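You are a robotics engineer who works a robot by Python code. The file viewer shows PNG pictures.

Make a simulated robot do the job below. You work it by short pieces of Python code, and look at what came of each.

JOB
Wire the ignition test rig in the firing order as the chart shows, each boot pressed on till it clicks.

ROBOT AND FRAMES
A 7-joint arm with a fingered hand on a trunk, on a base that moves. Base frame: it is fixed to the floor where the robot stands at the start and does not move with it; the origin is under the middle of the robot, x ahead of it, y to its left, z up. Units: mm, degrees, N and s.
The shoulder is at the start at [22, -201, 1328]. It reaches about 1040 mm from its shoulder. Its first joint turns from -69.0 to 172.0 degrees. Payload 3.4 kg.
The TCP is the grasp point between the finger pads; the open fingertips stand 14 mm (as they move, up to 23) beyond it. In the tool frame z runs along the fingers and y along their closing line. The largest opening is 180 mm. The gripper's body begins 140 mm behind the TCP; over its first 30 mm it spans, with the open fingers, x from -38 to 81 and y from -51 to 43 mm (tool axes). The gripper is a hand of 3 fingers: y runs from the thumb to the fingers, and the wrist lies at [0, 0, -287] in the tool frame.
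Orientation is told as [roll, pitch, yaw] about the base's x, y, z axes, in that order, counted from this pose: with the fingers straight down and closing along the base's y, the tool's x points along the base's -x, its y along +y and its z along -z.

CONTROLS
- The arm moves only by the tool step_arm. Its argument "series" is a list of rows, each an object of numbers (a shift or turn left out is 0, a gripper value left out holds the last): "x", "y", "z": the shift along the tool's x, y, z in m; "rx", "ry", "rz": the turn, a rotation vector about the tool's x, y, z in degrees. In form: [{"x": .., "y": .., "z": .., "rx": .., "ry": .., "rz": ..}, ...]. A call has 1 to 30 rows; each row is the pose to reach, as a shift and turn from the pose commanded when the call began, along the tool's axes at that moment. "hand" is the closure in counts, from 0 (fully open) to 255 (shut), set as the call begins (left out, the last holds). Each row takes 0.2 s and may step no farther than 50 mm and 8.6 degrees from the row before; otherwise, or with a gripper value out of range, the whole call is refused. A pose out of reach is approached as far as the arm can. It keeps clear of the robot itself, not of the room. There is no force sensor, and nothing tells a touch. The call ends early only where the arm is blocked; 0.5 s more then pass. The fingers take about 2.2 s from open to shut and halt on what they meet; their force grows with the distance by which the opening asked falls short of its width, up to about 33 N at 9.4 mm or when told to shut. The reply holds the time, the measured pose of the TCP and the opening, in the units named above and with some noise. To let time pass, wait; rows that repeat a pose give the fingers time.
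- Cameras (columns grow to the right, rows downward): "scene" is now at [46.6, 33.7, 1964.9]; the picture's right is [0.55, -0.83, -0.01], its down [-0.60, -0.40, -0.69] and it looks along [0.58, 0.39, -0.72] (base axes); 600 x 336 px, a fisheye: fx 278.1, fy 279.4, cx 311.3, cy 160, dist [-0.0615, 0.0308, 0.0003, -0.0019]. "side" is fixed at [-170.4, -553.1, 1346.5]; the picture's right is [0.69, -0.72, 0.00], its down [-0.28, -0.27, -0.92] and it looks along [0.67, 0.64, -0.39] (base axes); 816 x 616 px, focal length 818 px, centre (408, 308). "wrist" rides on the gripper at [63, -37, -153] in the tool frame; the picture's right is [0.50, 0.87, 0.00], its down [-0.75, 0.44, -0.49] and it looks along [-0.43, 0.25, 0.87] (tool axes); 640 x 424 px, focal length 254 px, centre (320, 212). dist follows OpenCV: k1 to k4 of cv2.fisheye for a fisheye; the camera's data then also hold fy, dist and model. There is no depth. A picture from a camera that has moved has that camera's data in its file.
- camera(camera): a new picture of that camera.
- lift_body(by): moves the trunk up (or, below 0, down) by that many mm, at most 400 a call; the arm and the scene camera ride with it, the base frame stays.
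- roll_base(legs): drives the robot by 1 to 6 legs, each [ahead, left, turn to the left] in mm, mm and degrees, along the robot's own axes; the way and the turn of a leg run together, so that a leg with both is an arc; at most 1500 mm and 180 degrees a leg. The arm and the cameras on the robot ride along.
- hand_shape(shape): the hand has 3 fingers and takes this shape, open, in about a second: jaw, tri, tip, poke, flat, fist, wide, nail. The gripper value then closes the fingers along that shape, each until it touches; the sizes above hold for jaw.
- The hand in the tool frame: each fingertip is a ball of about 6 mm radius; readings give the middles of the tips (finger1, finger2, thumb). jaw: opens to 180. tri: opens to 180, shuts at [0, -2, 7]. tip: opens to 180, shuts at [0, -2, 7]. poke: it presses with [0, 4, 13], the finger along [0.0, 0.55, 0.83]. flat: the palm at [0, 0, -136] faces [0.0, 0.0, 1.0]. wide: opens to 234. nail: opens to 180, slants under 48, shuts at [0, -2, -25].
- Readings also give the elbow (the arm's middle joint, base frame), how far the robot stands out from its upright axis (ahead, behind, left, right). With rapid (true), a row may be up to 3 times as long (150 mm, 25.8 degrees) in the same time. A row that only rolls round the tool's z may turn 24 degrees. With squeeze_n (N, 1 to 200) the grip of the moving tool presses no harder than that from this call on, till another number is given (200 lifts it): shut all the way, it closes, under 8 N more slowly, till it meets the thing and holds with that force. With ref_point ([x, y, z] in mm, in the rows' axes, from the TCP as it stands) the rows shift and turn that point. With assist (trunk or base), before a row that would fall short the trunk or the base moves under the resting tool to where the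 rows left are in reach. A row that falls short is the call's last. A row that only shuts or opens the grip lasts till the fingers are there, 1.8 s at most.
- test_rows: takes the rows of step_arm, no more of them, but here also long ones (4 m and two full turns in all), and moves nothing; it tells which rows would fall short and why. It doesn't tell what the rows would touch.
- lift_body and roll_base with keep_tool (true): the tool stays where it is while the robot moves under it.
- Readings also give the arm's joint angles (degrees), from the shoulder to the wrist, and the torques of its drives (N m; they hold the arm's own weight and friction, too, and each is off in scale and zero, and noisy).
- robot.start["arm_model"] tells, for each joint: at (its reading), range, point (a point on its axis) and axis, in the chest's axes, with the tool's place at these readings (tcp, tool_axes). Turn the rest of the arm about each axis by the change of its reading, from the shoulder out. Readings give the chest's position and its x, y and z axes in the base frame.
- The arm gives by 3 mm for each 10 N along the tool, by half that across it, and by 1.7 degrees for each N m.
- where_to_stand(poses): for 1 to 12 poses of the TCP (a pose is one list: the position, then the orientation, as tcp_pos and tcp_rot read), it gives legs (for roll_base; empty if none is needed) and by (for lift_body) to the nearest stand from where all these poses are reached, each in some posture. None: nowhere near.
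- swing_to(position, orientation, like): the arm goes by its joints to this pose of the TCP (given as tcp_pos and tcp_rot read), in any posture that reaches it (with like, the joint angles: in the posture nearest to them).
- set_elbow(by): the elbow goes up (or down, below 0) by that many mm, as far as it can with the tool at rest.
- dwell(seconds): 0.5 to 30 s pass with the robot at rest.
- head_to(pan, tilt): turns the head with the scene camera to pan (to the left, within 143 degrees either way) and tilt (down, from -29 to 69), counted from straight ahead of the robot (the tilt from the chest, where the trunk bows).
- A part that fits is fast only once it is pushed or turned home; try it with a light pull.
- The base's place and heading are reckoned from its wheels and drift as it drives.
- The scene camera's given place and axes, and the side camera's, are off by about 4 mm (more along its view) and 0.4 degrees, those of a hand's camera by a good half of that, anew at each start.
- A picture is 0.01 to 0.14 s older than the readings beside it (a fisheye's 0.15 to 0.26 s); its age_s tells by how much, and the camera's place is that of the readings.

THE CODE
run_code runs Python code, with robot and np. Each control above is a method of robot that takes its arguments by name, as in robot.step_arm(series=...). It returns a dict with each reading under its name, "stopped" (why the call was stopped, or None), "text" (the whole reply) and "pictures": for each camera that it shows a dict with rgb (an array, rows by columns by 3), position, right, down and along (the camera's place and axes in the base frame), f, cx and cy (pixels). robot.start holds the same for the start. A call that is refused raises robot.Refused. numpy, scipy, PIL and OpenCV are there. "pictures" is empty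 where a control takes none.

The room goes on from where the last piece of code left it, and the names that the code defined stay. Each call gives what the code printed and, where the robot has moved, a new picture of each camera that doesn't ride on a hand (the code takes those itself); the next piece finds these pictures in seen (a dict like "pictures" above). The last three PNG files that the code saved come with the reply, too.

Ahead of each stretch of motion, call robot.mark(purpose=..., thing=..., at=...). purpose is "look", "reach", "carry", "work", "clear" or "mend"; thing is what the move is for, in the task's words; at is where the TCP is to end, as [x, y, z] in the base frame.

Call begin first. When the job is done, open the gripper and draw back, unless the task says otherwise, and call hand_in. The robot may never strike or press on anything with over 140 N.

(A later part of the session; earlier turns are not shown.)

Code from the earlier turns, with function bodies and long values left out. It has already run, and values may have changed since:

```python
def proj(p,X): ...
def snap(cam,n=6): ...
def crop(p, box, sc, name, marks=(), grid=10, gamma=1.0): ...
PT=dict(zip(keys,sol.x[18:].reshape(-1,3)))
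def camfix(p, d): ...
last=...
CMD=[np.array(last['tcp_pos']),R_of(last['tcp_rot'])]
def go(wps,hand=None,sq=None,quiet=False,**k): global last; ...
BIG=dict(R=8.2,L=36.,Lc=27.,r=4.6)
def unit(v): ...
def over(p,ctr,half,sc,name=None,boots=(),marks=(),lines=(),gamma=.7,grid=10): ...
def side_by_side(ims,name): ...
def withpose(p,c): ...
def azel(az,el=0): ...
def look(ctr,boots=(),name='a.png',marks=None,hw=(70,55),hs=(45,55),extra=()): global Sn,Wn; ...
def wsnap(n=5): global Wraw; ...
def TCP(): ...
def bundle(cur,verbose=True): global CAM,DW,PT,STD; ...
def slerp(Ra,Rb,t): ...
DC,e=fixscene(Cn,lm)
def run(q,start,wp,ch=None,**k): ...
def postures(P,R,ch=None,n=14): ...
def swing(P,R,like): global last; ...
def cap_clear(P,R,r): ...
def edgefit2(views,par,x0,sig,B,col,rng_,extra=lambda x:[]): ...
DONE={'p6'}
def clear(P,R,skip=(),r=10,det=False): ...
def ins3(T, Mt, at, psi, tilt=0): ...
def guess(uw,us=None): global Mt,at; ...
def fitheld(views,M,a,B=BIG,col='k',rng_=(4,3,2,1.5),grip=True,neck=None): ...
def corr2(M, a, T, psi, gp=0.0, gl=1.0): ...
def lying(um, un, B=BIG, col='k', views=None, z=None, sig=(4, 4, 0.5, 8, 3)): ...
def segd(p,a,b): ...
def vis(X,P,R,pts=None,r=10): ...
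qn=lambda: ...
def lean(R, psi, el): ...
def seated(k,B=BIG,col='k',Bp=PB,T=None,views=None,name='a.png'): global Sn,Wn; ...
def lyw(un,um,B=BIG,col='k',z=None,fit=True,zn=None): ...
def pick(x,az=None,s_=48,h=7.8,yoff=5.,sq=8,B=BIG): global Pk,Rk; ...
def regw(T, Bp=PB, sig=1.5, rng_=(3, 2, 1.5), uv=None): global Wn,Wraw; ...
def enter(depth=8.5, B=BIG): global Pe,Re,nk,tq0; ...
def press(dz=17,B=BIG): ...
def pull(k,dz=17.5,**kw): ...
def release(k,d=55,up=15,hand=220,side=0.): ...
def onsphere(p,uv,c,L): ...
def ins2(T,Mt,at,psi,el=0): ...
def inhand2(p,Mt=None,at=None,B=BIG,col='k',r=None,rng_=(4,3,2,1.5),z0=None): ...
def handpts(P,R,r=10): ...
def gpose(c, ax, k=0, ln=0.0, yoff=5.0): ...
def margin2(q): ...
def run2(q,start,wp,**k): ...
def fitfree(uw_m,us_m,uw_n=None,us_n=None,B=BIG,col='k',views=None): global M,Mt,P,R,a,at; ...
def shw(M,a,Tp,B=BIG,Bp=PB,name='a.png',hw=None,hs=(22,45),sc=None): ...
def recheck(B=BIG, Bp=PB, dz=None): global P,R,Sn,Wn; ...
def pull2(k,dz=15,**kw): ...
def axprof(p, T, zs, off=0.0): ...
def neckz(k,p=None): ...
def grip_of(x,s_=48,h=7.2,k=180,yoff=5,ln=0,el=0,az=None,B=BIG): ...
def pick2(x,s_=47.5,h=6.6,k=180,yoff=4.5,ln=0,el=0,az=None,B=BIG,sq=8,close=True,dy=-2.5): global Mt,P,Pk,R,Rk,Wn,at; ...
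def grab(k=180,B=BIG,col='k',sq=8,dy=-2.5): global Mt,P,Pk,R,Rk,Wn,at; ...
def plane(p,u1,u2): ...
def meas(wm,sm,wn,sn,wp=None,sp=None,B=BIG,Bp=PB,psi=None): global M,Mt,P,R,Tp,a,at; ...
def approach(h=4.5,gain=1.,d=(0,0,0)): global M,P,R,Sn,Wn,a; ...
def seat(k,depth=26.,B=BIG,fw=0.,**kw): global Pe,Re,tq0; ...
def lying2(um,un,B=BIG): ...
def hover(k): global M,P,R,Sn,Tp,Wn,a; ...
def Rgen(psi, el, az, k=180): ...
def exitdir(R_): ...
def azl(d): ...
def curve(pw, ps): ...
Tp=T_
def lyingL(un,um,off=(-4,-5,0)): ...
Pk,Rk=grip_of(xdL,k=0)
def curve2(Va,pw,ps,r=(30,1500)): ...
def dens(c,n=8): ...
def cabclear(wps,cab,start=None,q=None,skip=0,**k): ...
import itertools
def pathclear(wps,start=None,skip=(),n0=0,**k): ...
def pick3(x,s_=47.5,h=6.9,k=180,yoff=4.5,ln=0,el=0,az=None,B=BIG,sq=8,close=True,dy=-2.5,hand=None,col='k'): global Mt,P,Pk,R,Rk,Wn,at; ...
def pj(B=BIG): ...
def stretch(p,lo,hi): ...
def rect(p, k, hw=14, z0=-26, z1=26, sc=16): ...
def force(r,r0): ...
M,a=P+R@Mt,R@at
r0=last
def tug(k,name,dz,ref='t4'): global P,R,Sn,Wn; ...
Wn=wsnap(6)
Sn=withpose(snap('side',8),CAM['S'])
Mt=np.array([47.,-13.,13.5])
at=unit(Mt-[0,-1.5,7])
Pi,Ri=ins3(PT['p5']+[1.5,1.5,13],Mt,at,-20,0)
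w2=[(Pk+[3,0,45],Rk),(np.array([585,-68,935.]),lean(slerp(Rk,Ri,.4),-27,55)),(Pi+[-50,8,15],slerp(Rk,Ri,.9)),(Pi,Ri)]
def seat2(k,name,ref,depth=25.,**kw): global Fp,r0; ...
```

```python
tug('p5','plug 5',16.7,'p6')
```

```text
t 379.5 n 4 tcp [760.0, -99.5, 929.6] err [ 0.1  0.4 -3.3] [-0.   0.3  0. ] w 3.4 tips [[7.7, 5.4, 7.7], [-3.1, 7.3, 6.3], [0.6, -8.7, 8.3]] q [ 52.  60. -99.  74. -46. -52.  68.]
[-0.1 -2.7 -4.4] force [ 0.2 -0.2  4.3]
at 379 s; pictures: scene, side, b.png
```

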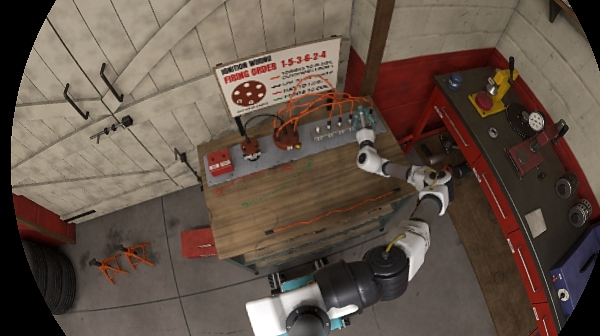

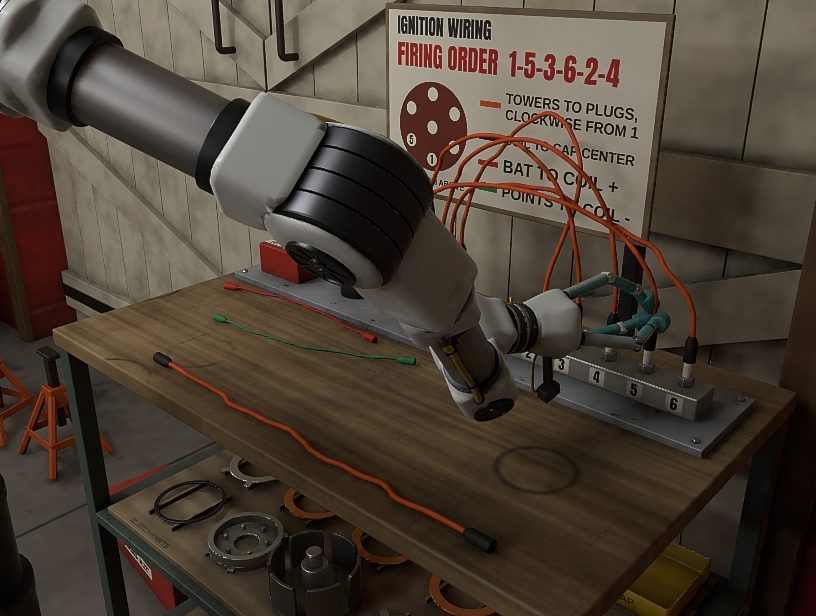

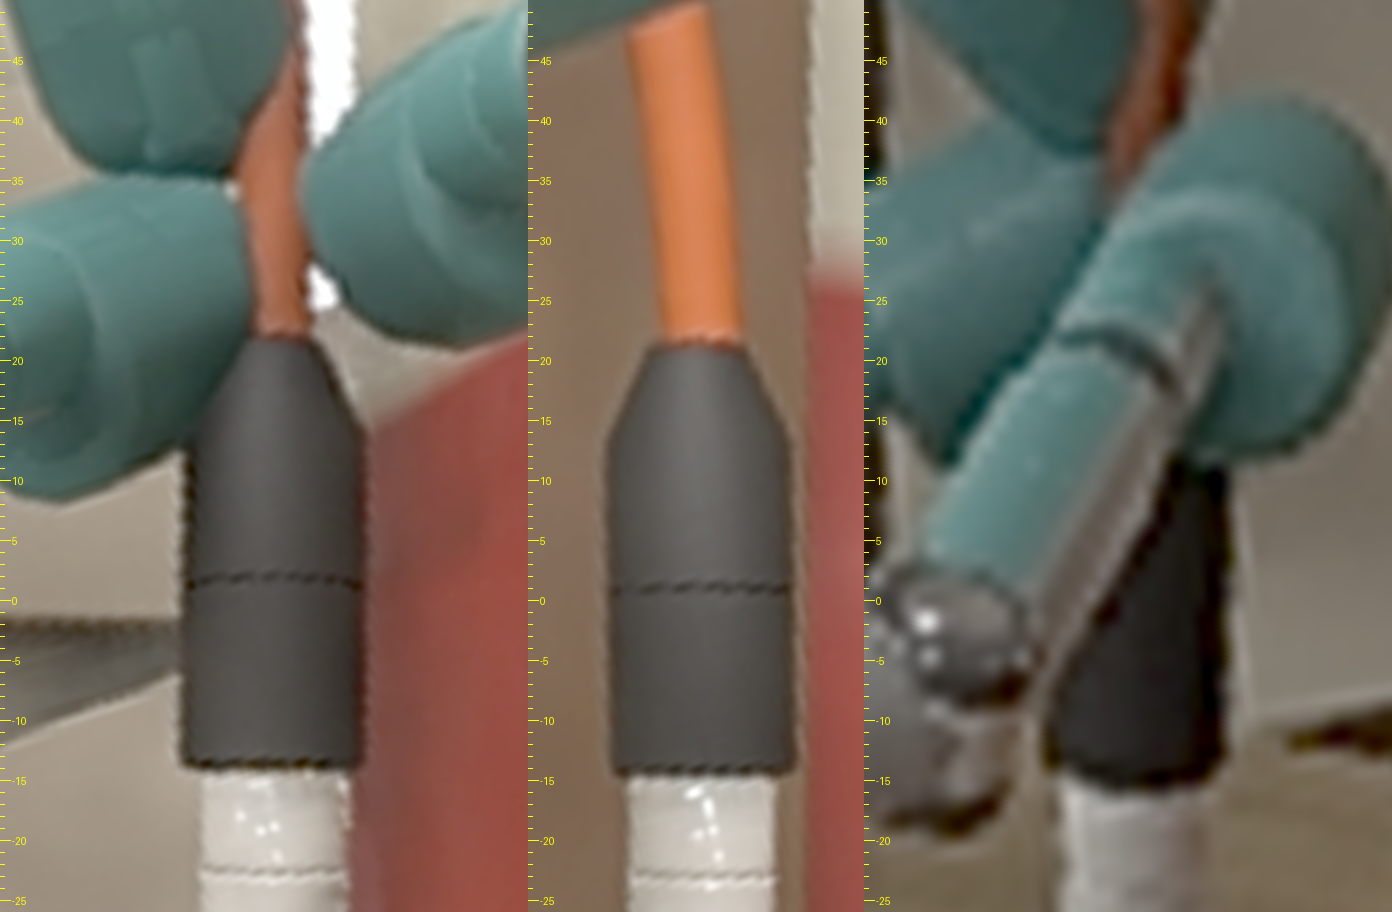

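```python
tug('p5','plug 5',1.4,'p6')
```

```text
t 380.1 n 2 tcp [761.0, -100.0, 930.7] err [ 1.1 -0.1 -3.6] [-0.   0.3  0. ] w 3.1 tips [[7.7, 5.4, 7.7], [-3.6, 7.1, 5.9], [0.6, -8.7, 8.3]] q [ 52.  60. -99.  74. -46. -52.  68.]
[-0.1  0.1 -3.8] force [ 2.8 -1.   8.2]
at 380 s; pictures: scene, side, b.png
```

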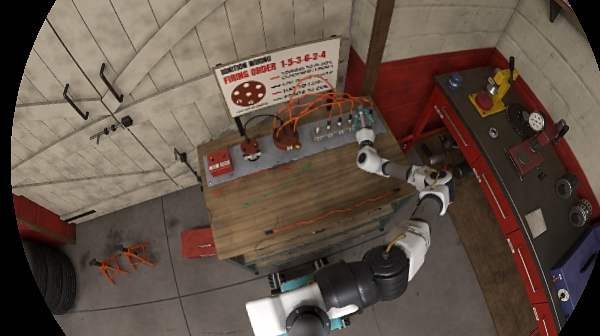

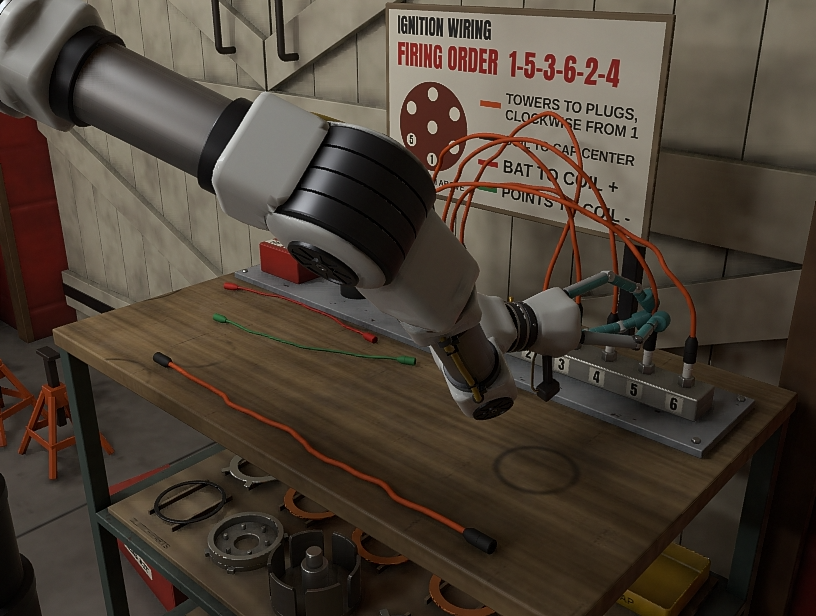

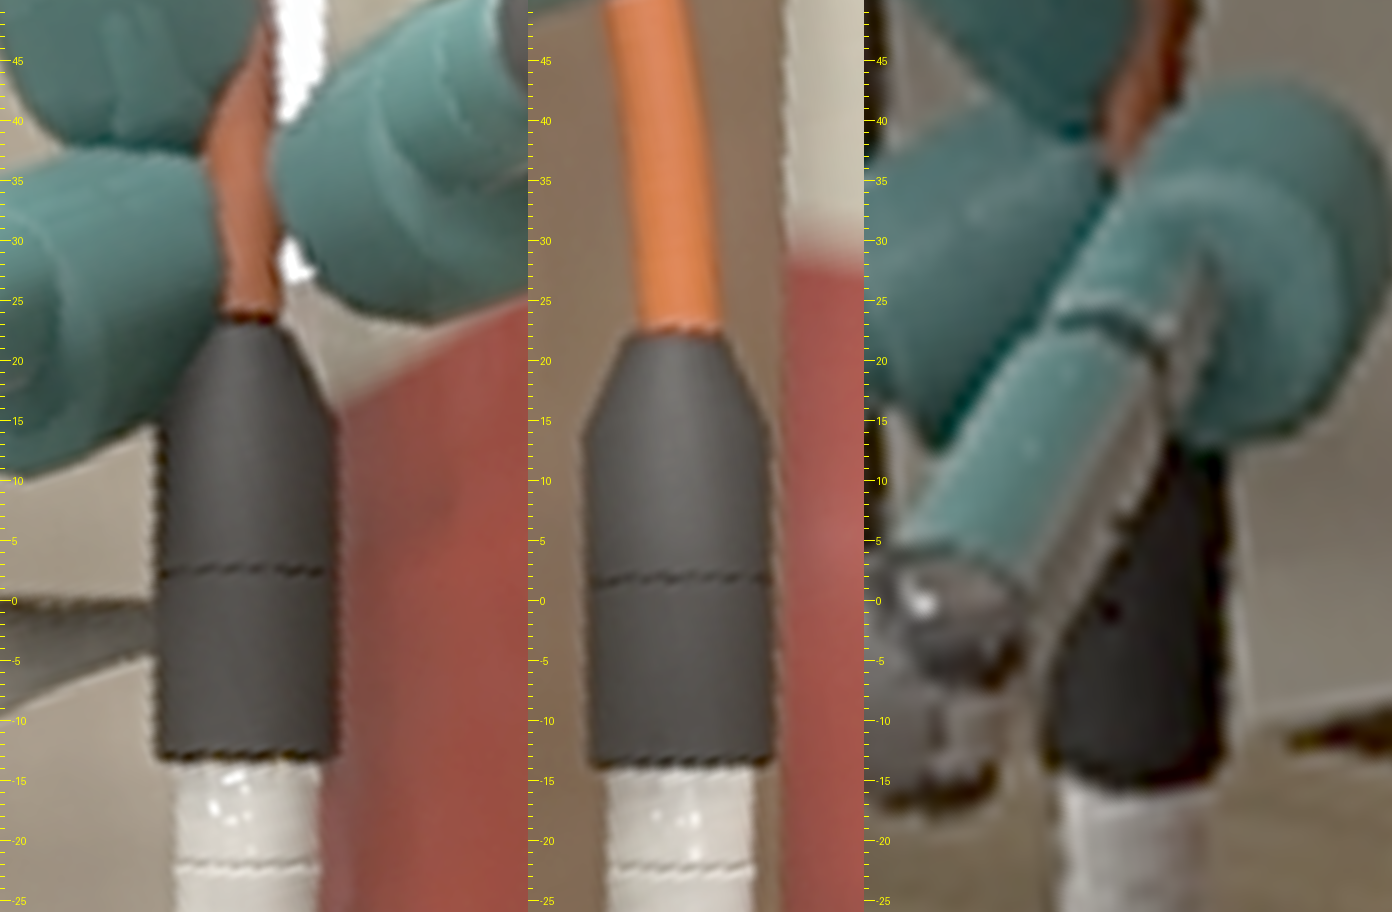

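```python
x=lyingL((169.5,363.7),(157.5,357),off=(-2,-3,0));x[3]=90
Pk_,Rk_=grip_of(x,k=180,h=7.2)
Pr=CMD[0]-CMD[1][:,2]*55+[0,0,10]
for pm,el,ps_ in itertools.product([(590,90,950),(570,130,930)],(60,),(5,-10)):
    Pm=np.array(pm,float);Rm=lean(slerp(CMD[1],Rk_,.5),ps_,el)
    wps=[(Pr,CMD[1]),(Pm,Rm),(Pk_+[25,-40,70],slerp(Rm,Rk_,.85)),(Pk_+[0,0,28],Rk_)]
    q,info,pts=run2(qn(),CMD,wps);print(pm,el,ps_,q.round(),info,vis(x[:3],wps[-1][0],Rk_,pts))
Mt_=np.array([47.5,3,11.5]);at_=unit(Mt_-[0,-1.5,7]);DONE.add('p5')
for psi in (-20,-12):
    Pi,Ri=ins3(PT['t1']+[0,0,14],Mt_,at_,psi,0)
    w2=[(Pk_+[5,-5,45],Rk_),(np.array([540,330,940.]),lean(slerp(Rk_,Ri,.4),3,55)),(Pi+[-50,15,15],slerp(Rk_,Ri,.9)),(Pi,Ri)]
    q2,info,pts=run2(q,wps[-1],w2);print(q2.round(),info,Pi,clear(Pi-[0,0,32],Ri,skip=('t1',)),vis(PT['t1'],Pi,Ri,pts))
```

```text
[371.8 448.5 807. ] [371.5 481.1 807. ] [369.5 480.5 807.   90.6   0. ]
(590, 90, 950) 60 5 [ 59.  27. -96. 128.  55. -92. 102.] {'mg': 6, 'mx': 11, 'err': 0.0, 'q6': 54, 'ez': 1137, 'tot': 450} (np.float64(10.6), 148)
(590, 90, 950) 60 -10 [ 55.  26. -93. 127.  54. -94. 101.] {'mg': 7, 'mx': 10, 'err': 0.0, 'q6': 54, 'ez': 1121, 'tot': 421} (np.float64(10.6), 134)
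(570, 130, 930) 60 5 [ 57.  27. -94. 127.  54. -93. 102.] {'mg': 6, 'mx': 9, 'err': 0.0, 'q6': 54, 'ez': 1128, 'tot': 415} (np.float64(10.6), 140)
(570, 130, 930) 60 -10 [ 53.  26. -91. 127.  53. -96. 100.] {'mg': 7, 'mx': 9, 'err': 0.0, 'q6': 54, 'ez': 1110, 'tot': 399} (np.float64(10.6), 124)
[  77.   23. -133.  100.   -7. -104.   41.] {'mg': 1, 'mx': 6, 'err': 0.0, 'q6': 86, 'ez': 1118, 'tot': 332} [704.5 278.2 983.9] [('cap', 19.9), ('t5', 26.0), ('t4', 29.1)] (np.float64(38.6), 112)
[  76.   28. -134.  102.  -17.  -97.   40.] {'mg': 6, 'mx': 6, 'err': 0.0, 'q6': 86, 'ez': 1117, 'tot': 335} [704.  277.3 983.9] [('cap', 21.1), ('t5', 26.9), ('t4', 28.2)] (np.float64(37.5), 94)
at 380 s; pictures: none, as the robot has not moved
```

```python
def release(k,d=55,up=10,hand=220,side=0.,dn=3.5):
    DONE.add(k);Pr=CMD[0]-CMD[1][:,2]*d+[0,0,up-dn]+CMD[1][:,1]*side
    robot.mark(purpose='clear',thing='lead at '+k,at=Pr.round().tolist())
    go([(CMD[0]-[0,0,dn],CMD[1])],hand=hand,nmin=3);go([(Pr,CMD[1])],v=25)
Pm=np.array((570,130,930.));Rm=lean(slerp(CMD[1],Rk_,.5),-5,60)
wps=[(Pm,Rm),(Pk_+[25,-40,70],slerp(Rm,Rk_,.85)),(Pk_+[0,0,28],Rk_)]
pc=pathclear(wps,(Pr,CMD[1]));print(pc);assert min(c[1] for c in pc)>20
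release('p5')
robot.mark(purpose='reach',thing='left boot of the last orange lead',at=Pk_.round().tolist())
go(wps,hand=218)
look(x[:3]-azel(x[3])*30,boots=[(x[:3],azel(x[3]),BIG)])
print(neckz('p5'),proj(Wn,x[:3]),proj(Wn,x[:3]-azel(x[3])*35))
```

```text
[('p4', 52.1), ('p4', 60.4), ('p4', 74.4), ('p3', 83.8), ('p3', 94.4), ('p3', 106.9), ('p2', 118.5), ('table', 121.5), ('table', 118.1), ('table', 114.6), ('table', 111.4), ('table', 108.5), ('table', 105.6), ('table', 102.5), ('table', 99.0), ('table', 94.8), ('table', 89.8), ('table', 83.7), ('table', 75.9), ('table', 64.0), ('table', 41.2), ('table', 29.0)]
t 382.0 n 3 tcp [759.7, -99.3, 930.8] err [-0.2  0.6 -0. ] [-0.1  0.  -0.1] w 25.1 tips [[16.0, 9.4, 7.9], [-18.3, 9.4, 7.9], [-0.7, -18.5, 7.1]] q [ 52.  60. -99.  74. -46. -52.  68.]
t 383.3 n 4 tcp [708.8, -80.9, 946.7] err [ 0.5  1.  -0.1] [-0.1  0.1  0.1] w 24.2 tips [[16.0, 9.4, 7.9], [-15.6, 9.2, 6.8], [-0.7, -18.5, 7.1]] q [ 49.  66. -98.  87. -46. -59.  63.]
t 388.8 n 22 tcp [377.0, 433.6, 842.7] err [2.5 1.1 1.1] [ 0.2 -0.  -0.1] w 25.4 tips [[16.0, 9.4, 7.9], [-17.2, 10.3, 7.8], [0.0, -20.7, 6.6]] q [ 55.  26. -92. 127.  54. -95. 100.]
22.1 [349.4 113.8] [324.1 156.9]
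at 389 s; pictures: scene, side, a.png
```

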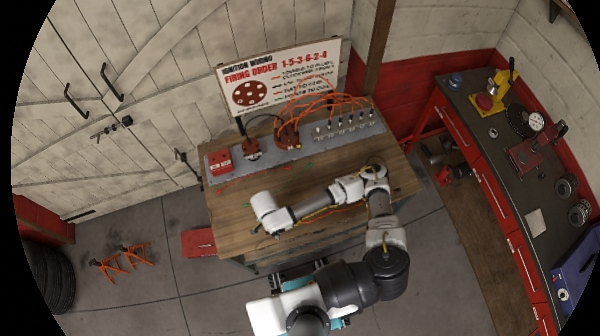

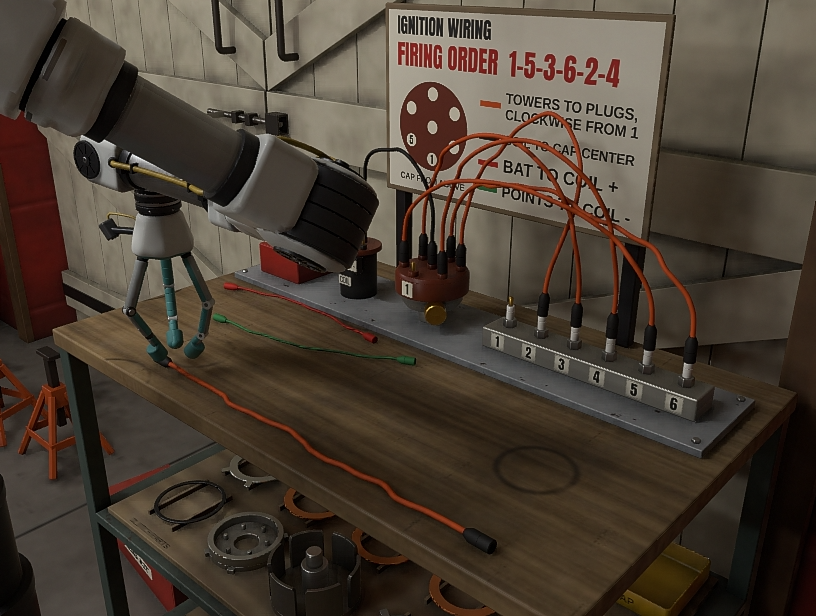

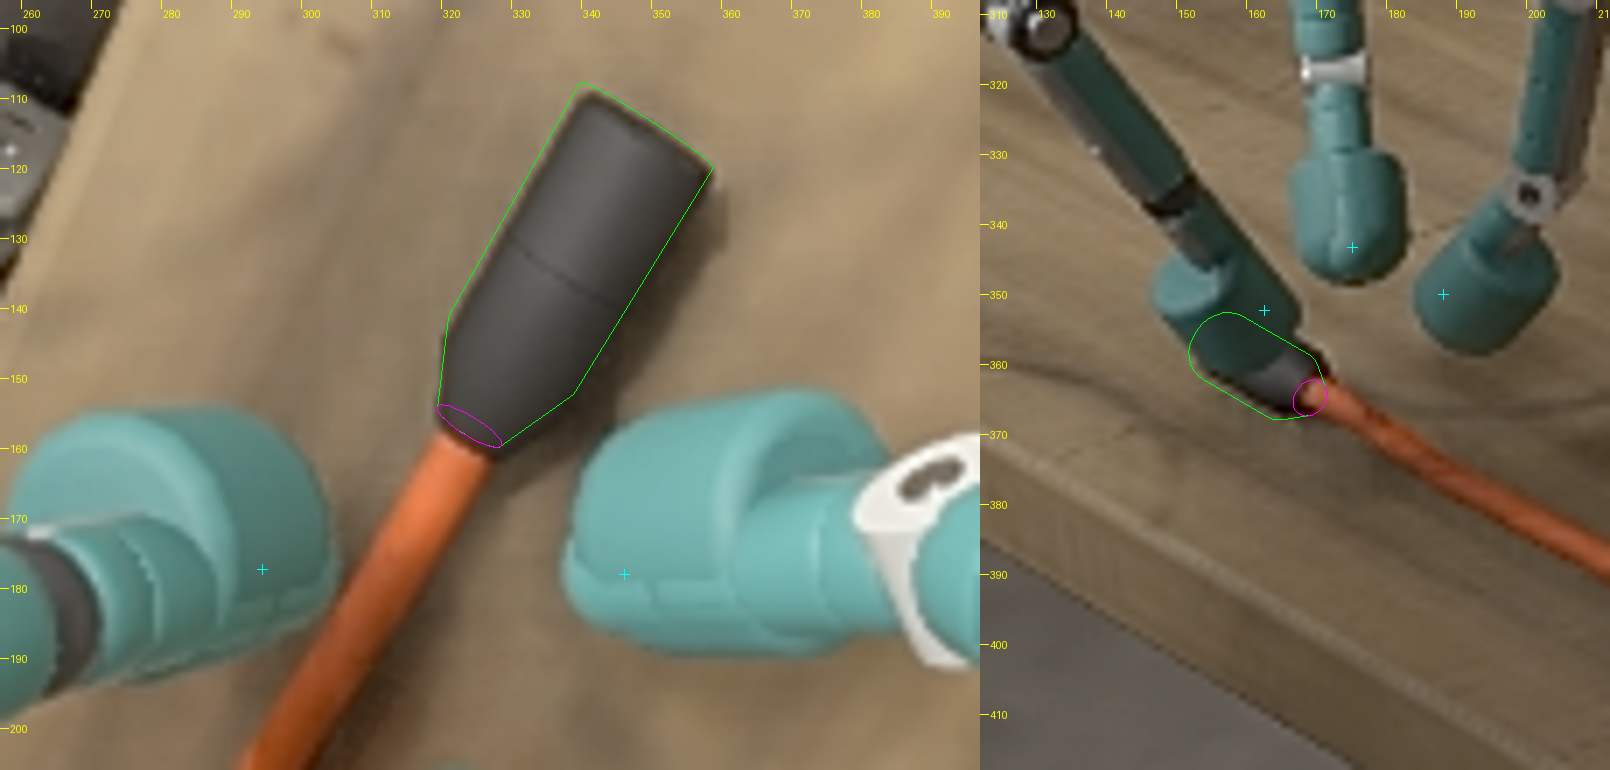

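```python
x=lyw((323.5,158.5),(349.2,114.7))
pick3(x,k=180,h=6.7)
C=snap('scene',6);Cf=camfix(C,DC);crop(C,(255,80,385,160),9,'b.png',gamma=.8)
```

```text
neck [369.7 444.2 807. ] mouth [369.6 479.9 807. ] len 35.7 az 90.1
edges [136] res 0.17 [370.2 479.8 807.2  90.3   0.2]
E [ 0.5 -0.6  2.2]
t 390.2 n 4 tcp [375.0, 432.7, 815.5] err [ 0.7 -0.3  2.8] [0.2 0.  0.1] w 25.8 tips [[15.5, 9.8, 7.2], [-17.1, 10.2, 6.5], [0.0, -20.7, 6.6]] q [ 53.  26. -94. 124.  50. -93.  98.]
[14.65, -1.37, 5.83, 3.46, -0.92, 0.08, -0.15]
t 392.2 n 9 tcp [373.9, 434.2, 815.1] err [2.1 1.2 2.4] [0.2 0.  0.1] w 4.0 tips [[8.7, 5.4, 8.2], [-10.0, 7.3, 8.0], [0.1, -8.4, 8.2]] q [ 53.  26. -94. 125.  50. -93.  99.]
edges [51] res 0.33 in hand: mouth [49.1 -4.2  6.7] axis [99.8 -6.  -2. ] at grip [ 0.  -1.2  7.7]
[ 1.1 -0.4  3.8] [13.3, -2.45, 4.31, 2.32, -0.66, 0.16, -0.15]
at 392 s; pictures: scene, side, a.png, b.png
```

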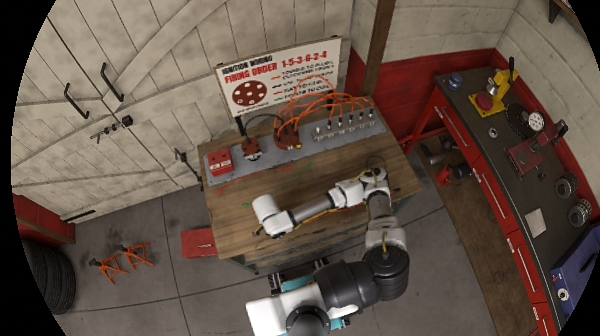

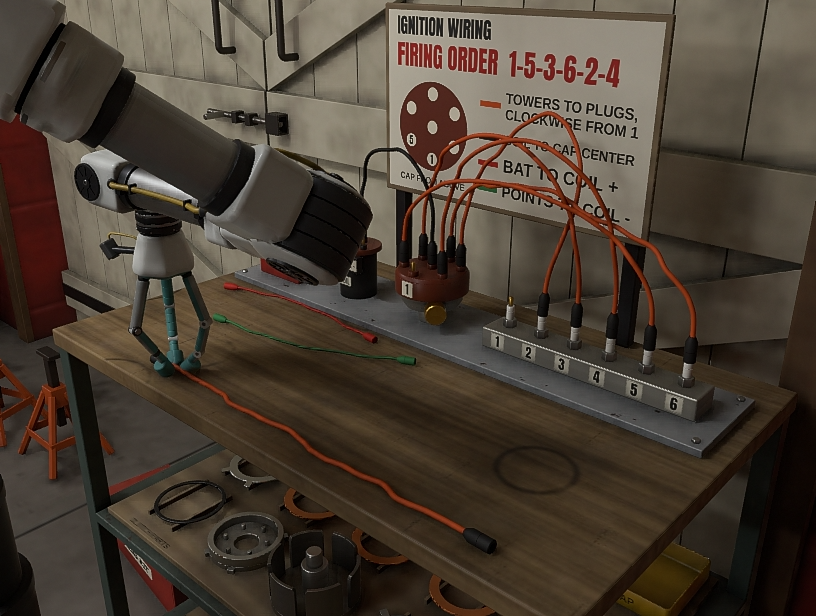

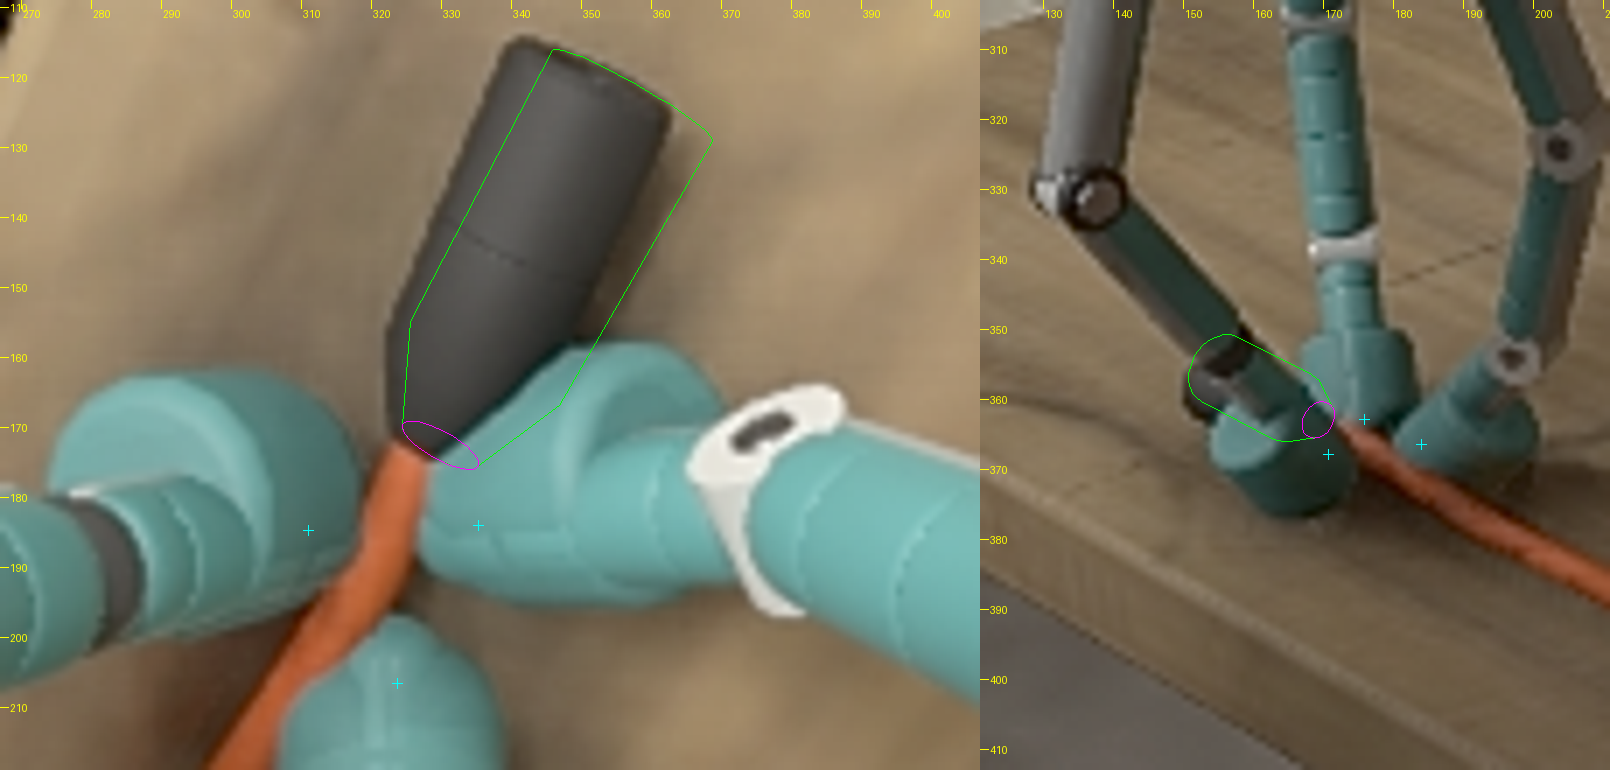

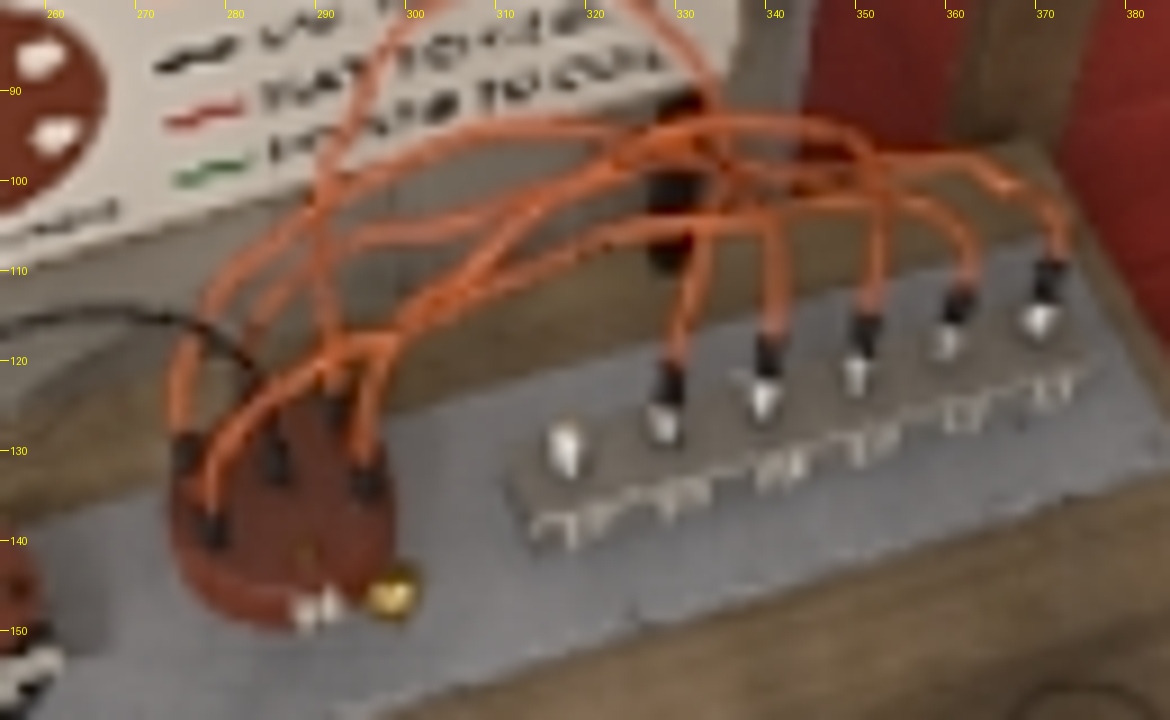

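```python
ps=[(404,240),(405,220),(412,203),(428,191),(450,183),(480,181),(510,185),(540,190),(572,202),(610,228),(635,255),(650,290),(652,325)]
c5=curve2(Cf,[(278.5,133),(282,126),(292,119),(305,114),(318,107),(335,104.5),(352,102.5),(361,106)],ps,(900,1400));print(c5.round())
Mt=np.array([47.5,1,11.5]);at=unit(Mt-[0,-1.5,7])
Pi,Ri=ins3(PT['t1']+[-1,-1,14],Mt,at,-13,0)
w2=[(Pk+[8,-8,45],Rk),(np.array([540,320,940.]),lean(slerp(Rk,Ri,.4),6,57)),(Pi+[-50,10,11],slerp(Rk,Ri,.9)),(Pi,Ri)]
print(run2(qn(),CMD,w2)[:2],cabclear(w2,c5)[-4:],pathclear(w2)[-4:])
```

```text
[[ 729.  310.  970.]
 [ 729.  291. 1012.]
 [ 729.  246. 1042.]
 [ 722.  192. 1061.]
 [ 736.  132. 1067.]
 [ 722.   63. 1074.]
 [ 818.  -73.  929.]
 [ 686.  -39. 1071.]]
(array([  74.4,   29.4, -131. ,  101.6,  -18. ,  -96. ,   40.5]), {'mg': 8, 'mx': 6, 'err': 0.0, 'q6': 82, 'ez': 1114, 'tot': 347}) [(75, 192), (57, 176), (30, 147), (19, 131)] [('t1', 85.3), ('t1', 72.5), ('t5', 50.2), ('t5', 37.7)]
at 392 s; pictures: none, as the robot has not moved
```

```python
robot.mark(purpose='carry',thing='orange lead to tower 1',at=Pi.round().tolist())
go(w2,v=25,w=5.5);hover('t1');shw(M,a,Tp);pj()
```

```text
t 398.1 n 27 tcp [703.4, 277.5, 981.6] err [ 0.3  1.1 -2.2] [ 0.   0.  -0.1] w 3.4 tips [[8.1, 8.6, 8.0], [-6.6, 6.7, 7.0], [0.1, -8.4, 8.2]] q [  68.   31. -122.  101.  -23.  -95.   34.]
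[362.  127.8] [413.4 254.9] [330.4 174.8] [413.5 233.4] [375.9 109.9] [413.2 262.4]
at 400 s; pictures: scene, side, a.png
```

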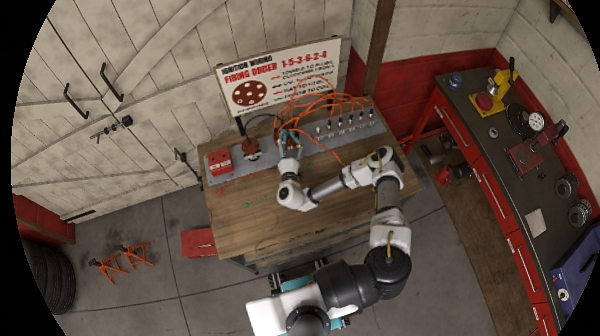

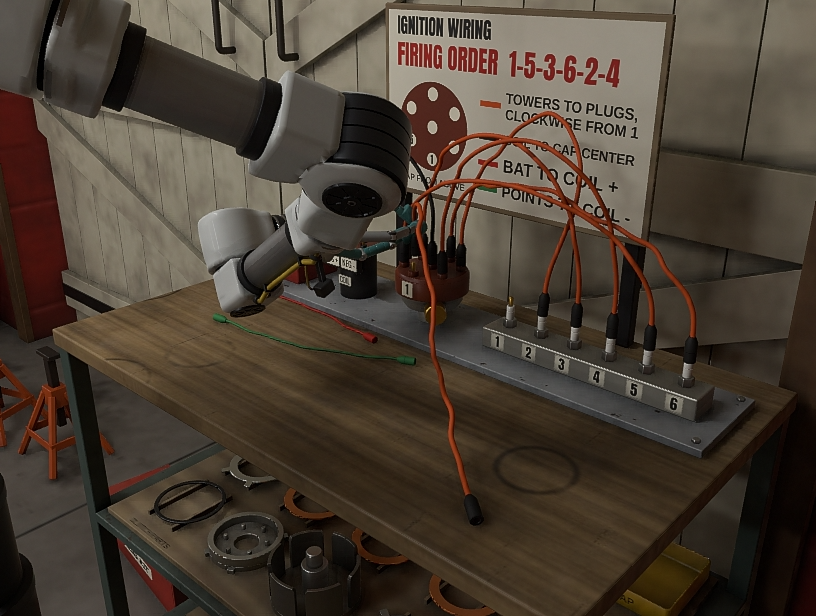

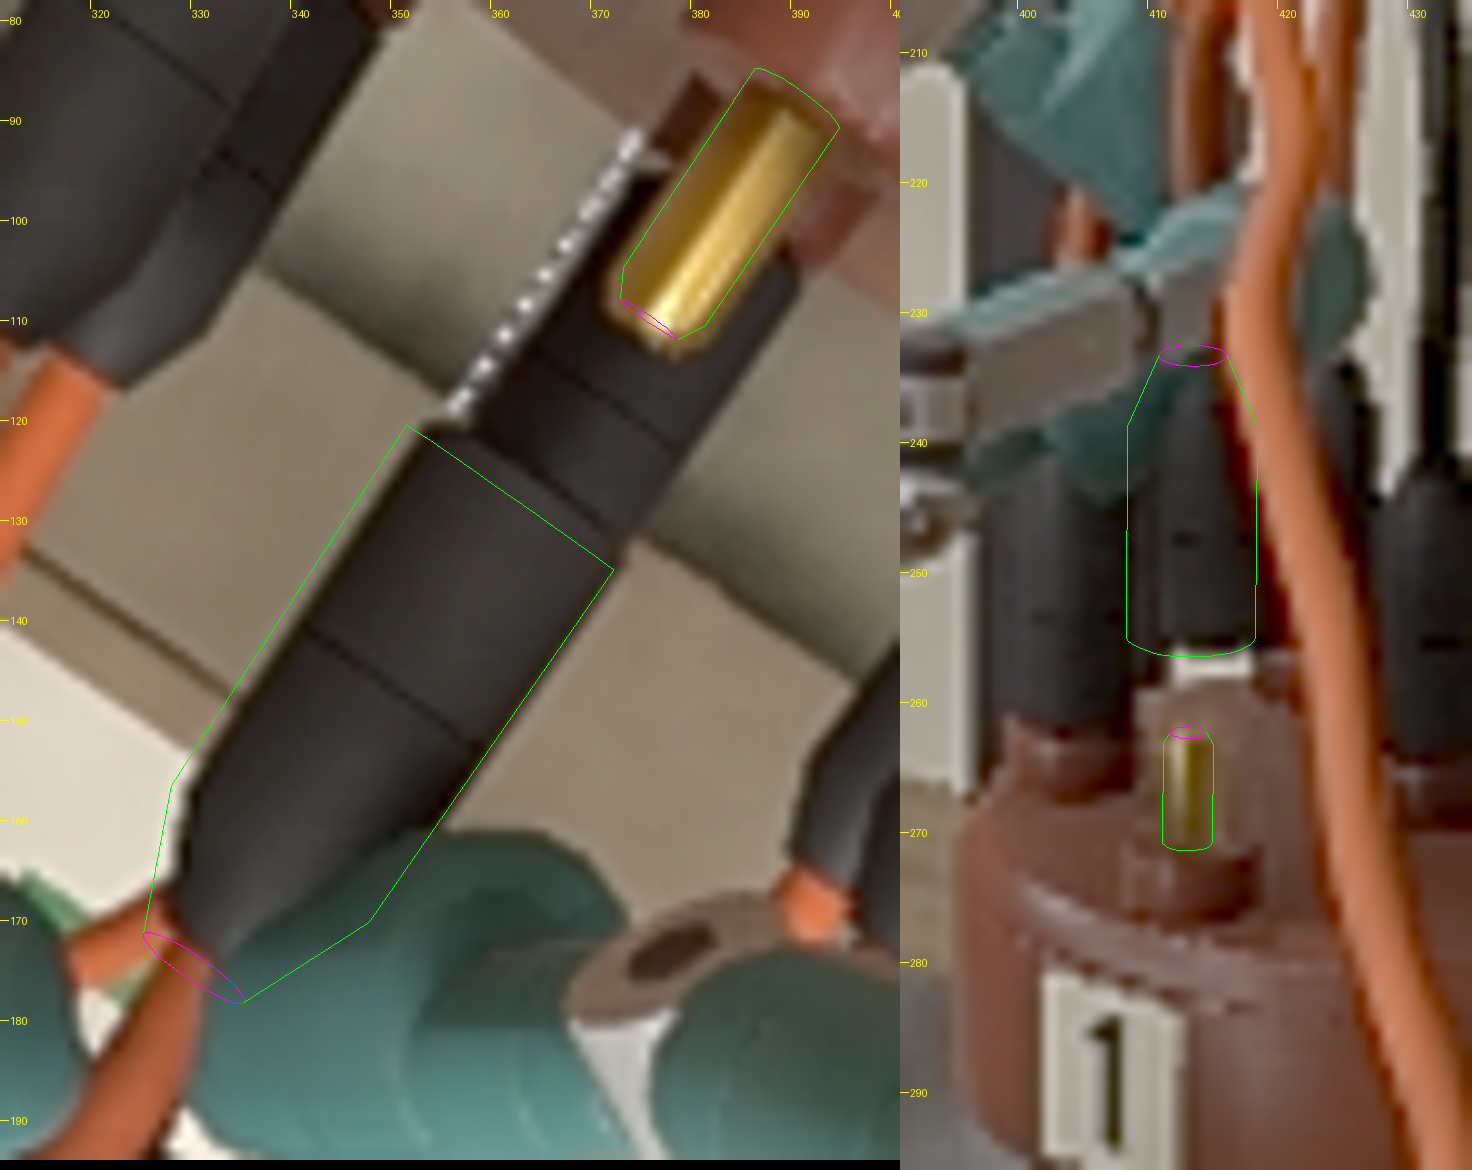

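```python
Sn=withpose(snap('side',16),CAM['S'])
side_by_side([over(stretch(Wn,10,120),(355,138),(38,42),12,gamma=1),over(stretch(Sn,3,45),(414,250),(16,26),20,gamma=1)],'a.png')
```

```text
at 407 s; pictures: a.png
```

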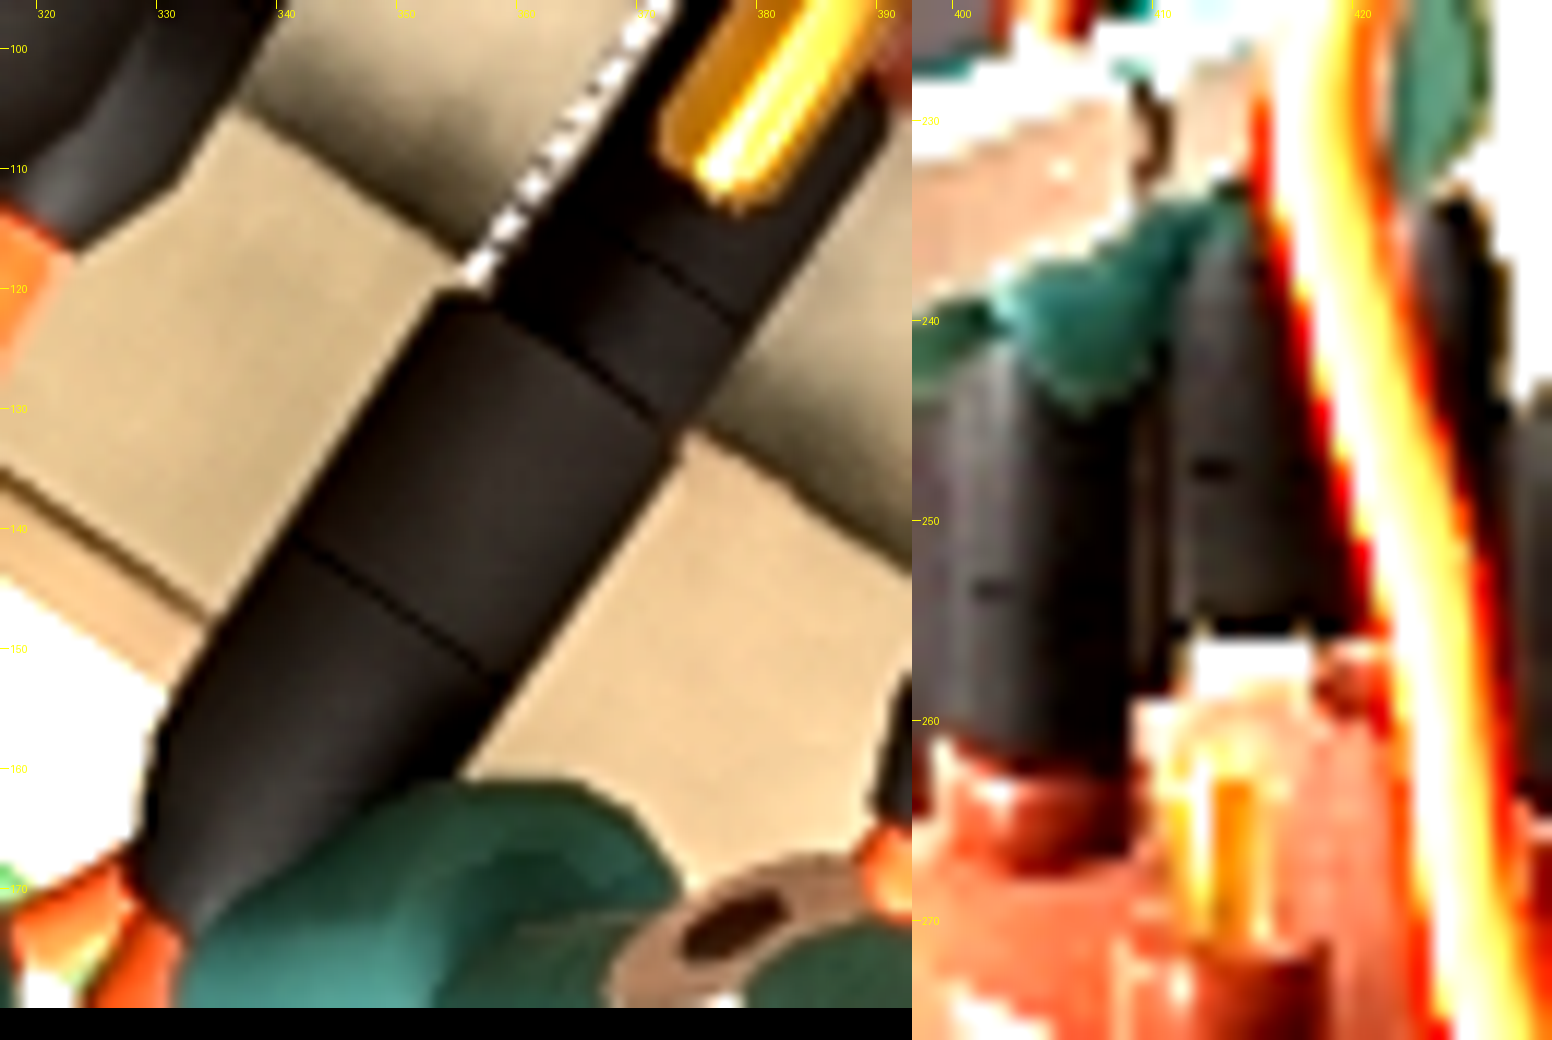

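```python
print(Sn['rgb'][249:254,405:424].mean((0,2)).round(1),'\n',Sn['rgb'][242:246,405:424].mean((0,2)).round(1))
meas((363.7,126.8),(415.7,254.4),(332.2,172.2),(415.2,243),(375.3,111.3),(413.2,262.4))
```

```text
[ 4.2  3.1  2.5  1.9  9.7  5.8 14.5 11.1 10.4  9.3  7.5  5.5  4.6  4.3  6.5 32.7 83.1 90.  79.7] 
 [10.3  9.8  6.8  5.2  6.   5.2 11.6 12.7 11.3  9.7  7.3  4.5  6.1 32.8 89.1 91.1 77.4 59.  29.3]
mouth-post [ 5.5 -0.3 11.3] post [710.4 274.3 921.9] res [array([-0. ,  0.2]), array([0. , 0.1])] [array([ 0.2, -0.8]), array([-0.1, -0.3])] 
lean along/left [4.7 2.1] tool mouth [47.9  3.  17.3] neck [13.5  0.  11.2]
at 407 s; pictures: a.png
```

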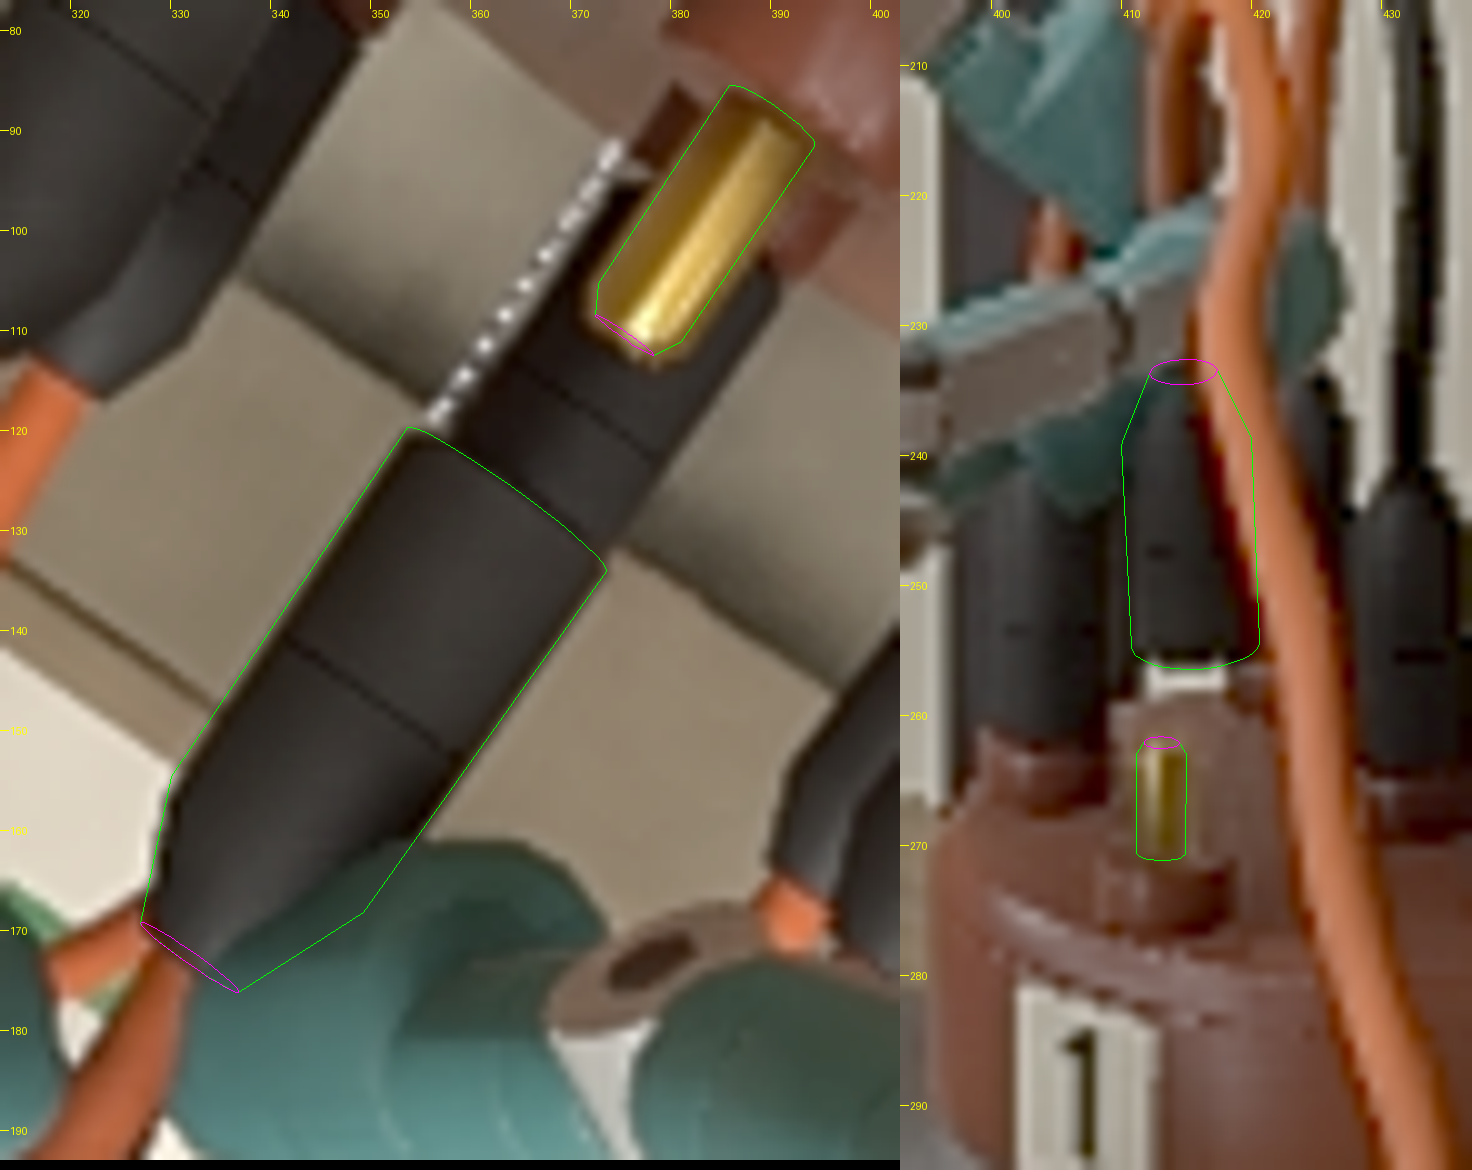

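```python
Pp,Rp=corr2(M,a,Tp+[0,0,4.5],-13,.3,1.)
go([(Pp,Rp)],nmin=4)
Wn=wsnap();Sn=withpose(snap('side',12),CAM['S']);P,R=TCP();M,a=P+R@Mt,R@at
shw(M,a,Tp); pj()
side_by_side([over(stretch(Wn,10,120),(355,138),(38,42),12,gamma=1),over(stretch(Sn,3,45),(414,250),(16,26),20,gamma=1)],'b.png')
```

```text
t 411.4 n 4 tcp [699.4, 279.0, 976.2] err [ 0.2  0.7 -1.1] [ 0.2  0.  -0. ] w 3.4 tips [[8.0, 8.2, 8.8], [-6.6, 6.7, 7.0], [0.1, -8.4, 8.2]] q [  68.   31. -122.  101.  -22.  -95.   31.]
[363.7 127. ] [413.7 259.1] [332.  172.7] [412.8 237.9] [370.7 120.8] [413.1 262.1]
at 415 s; pictures: scene, side, a.png, b.png
```

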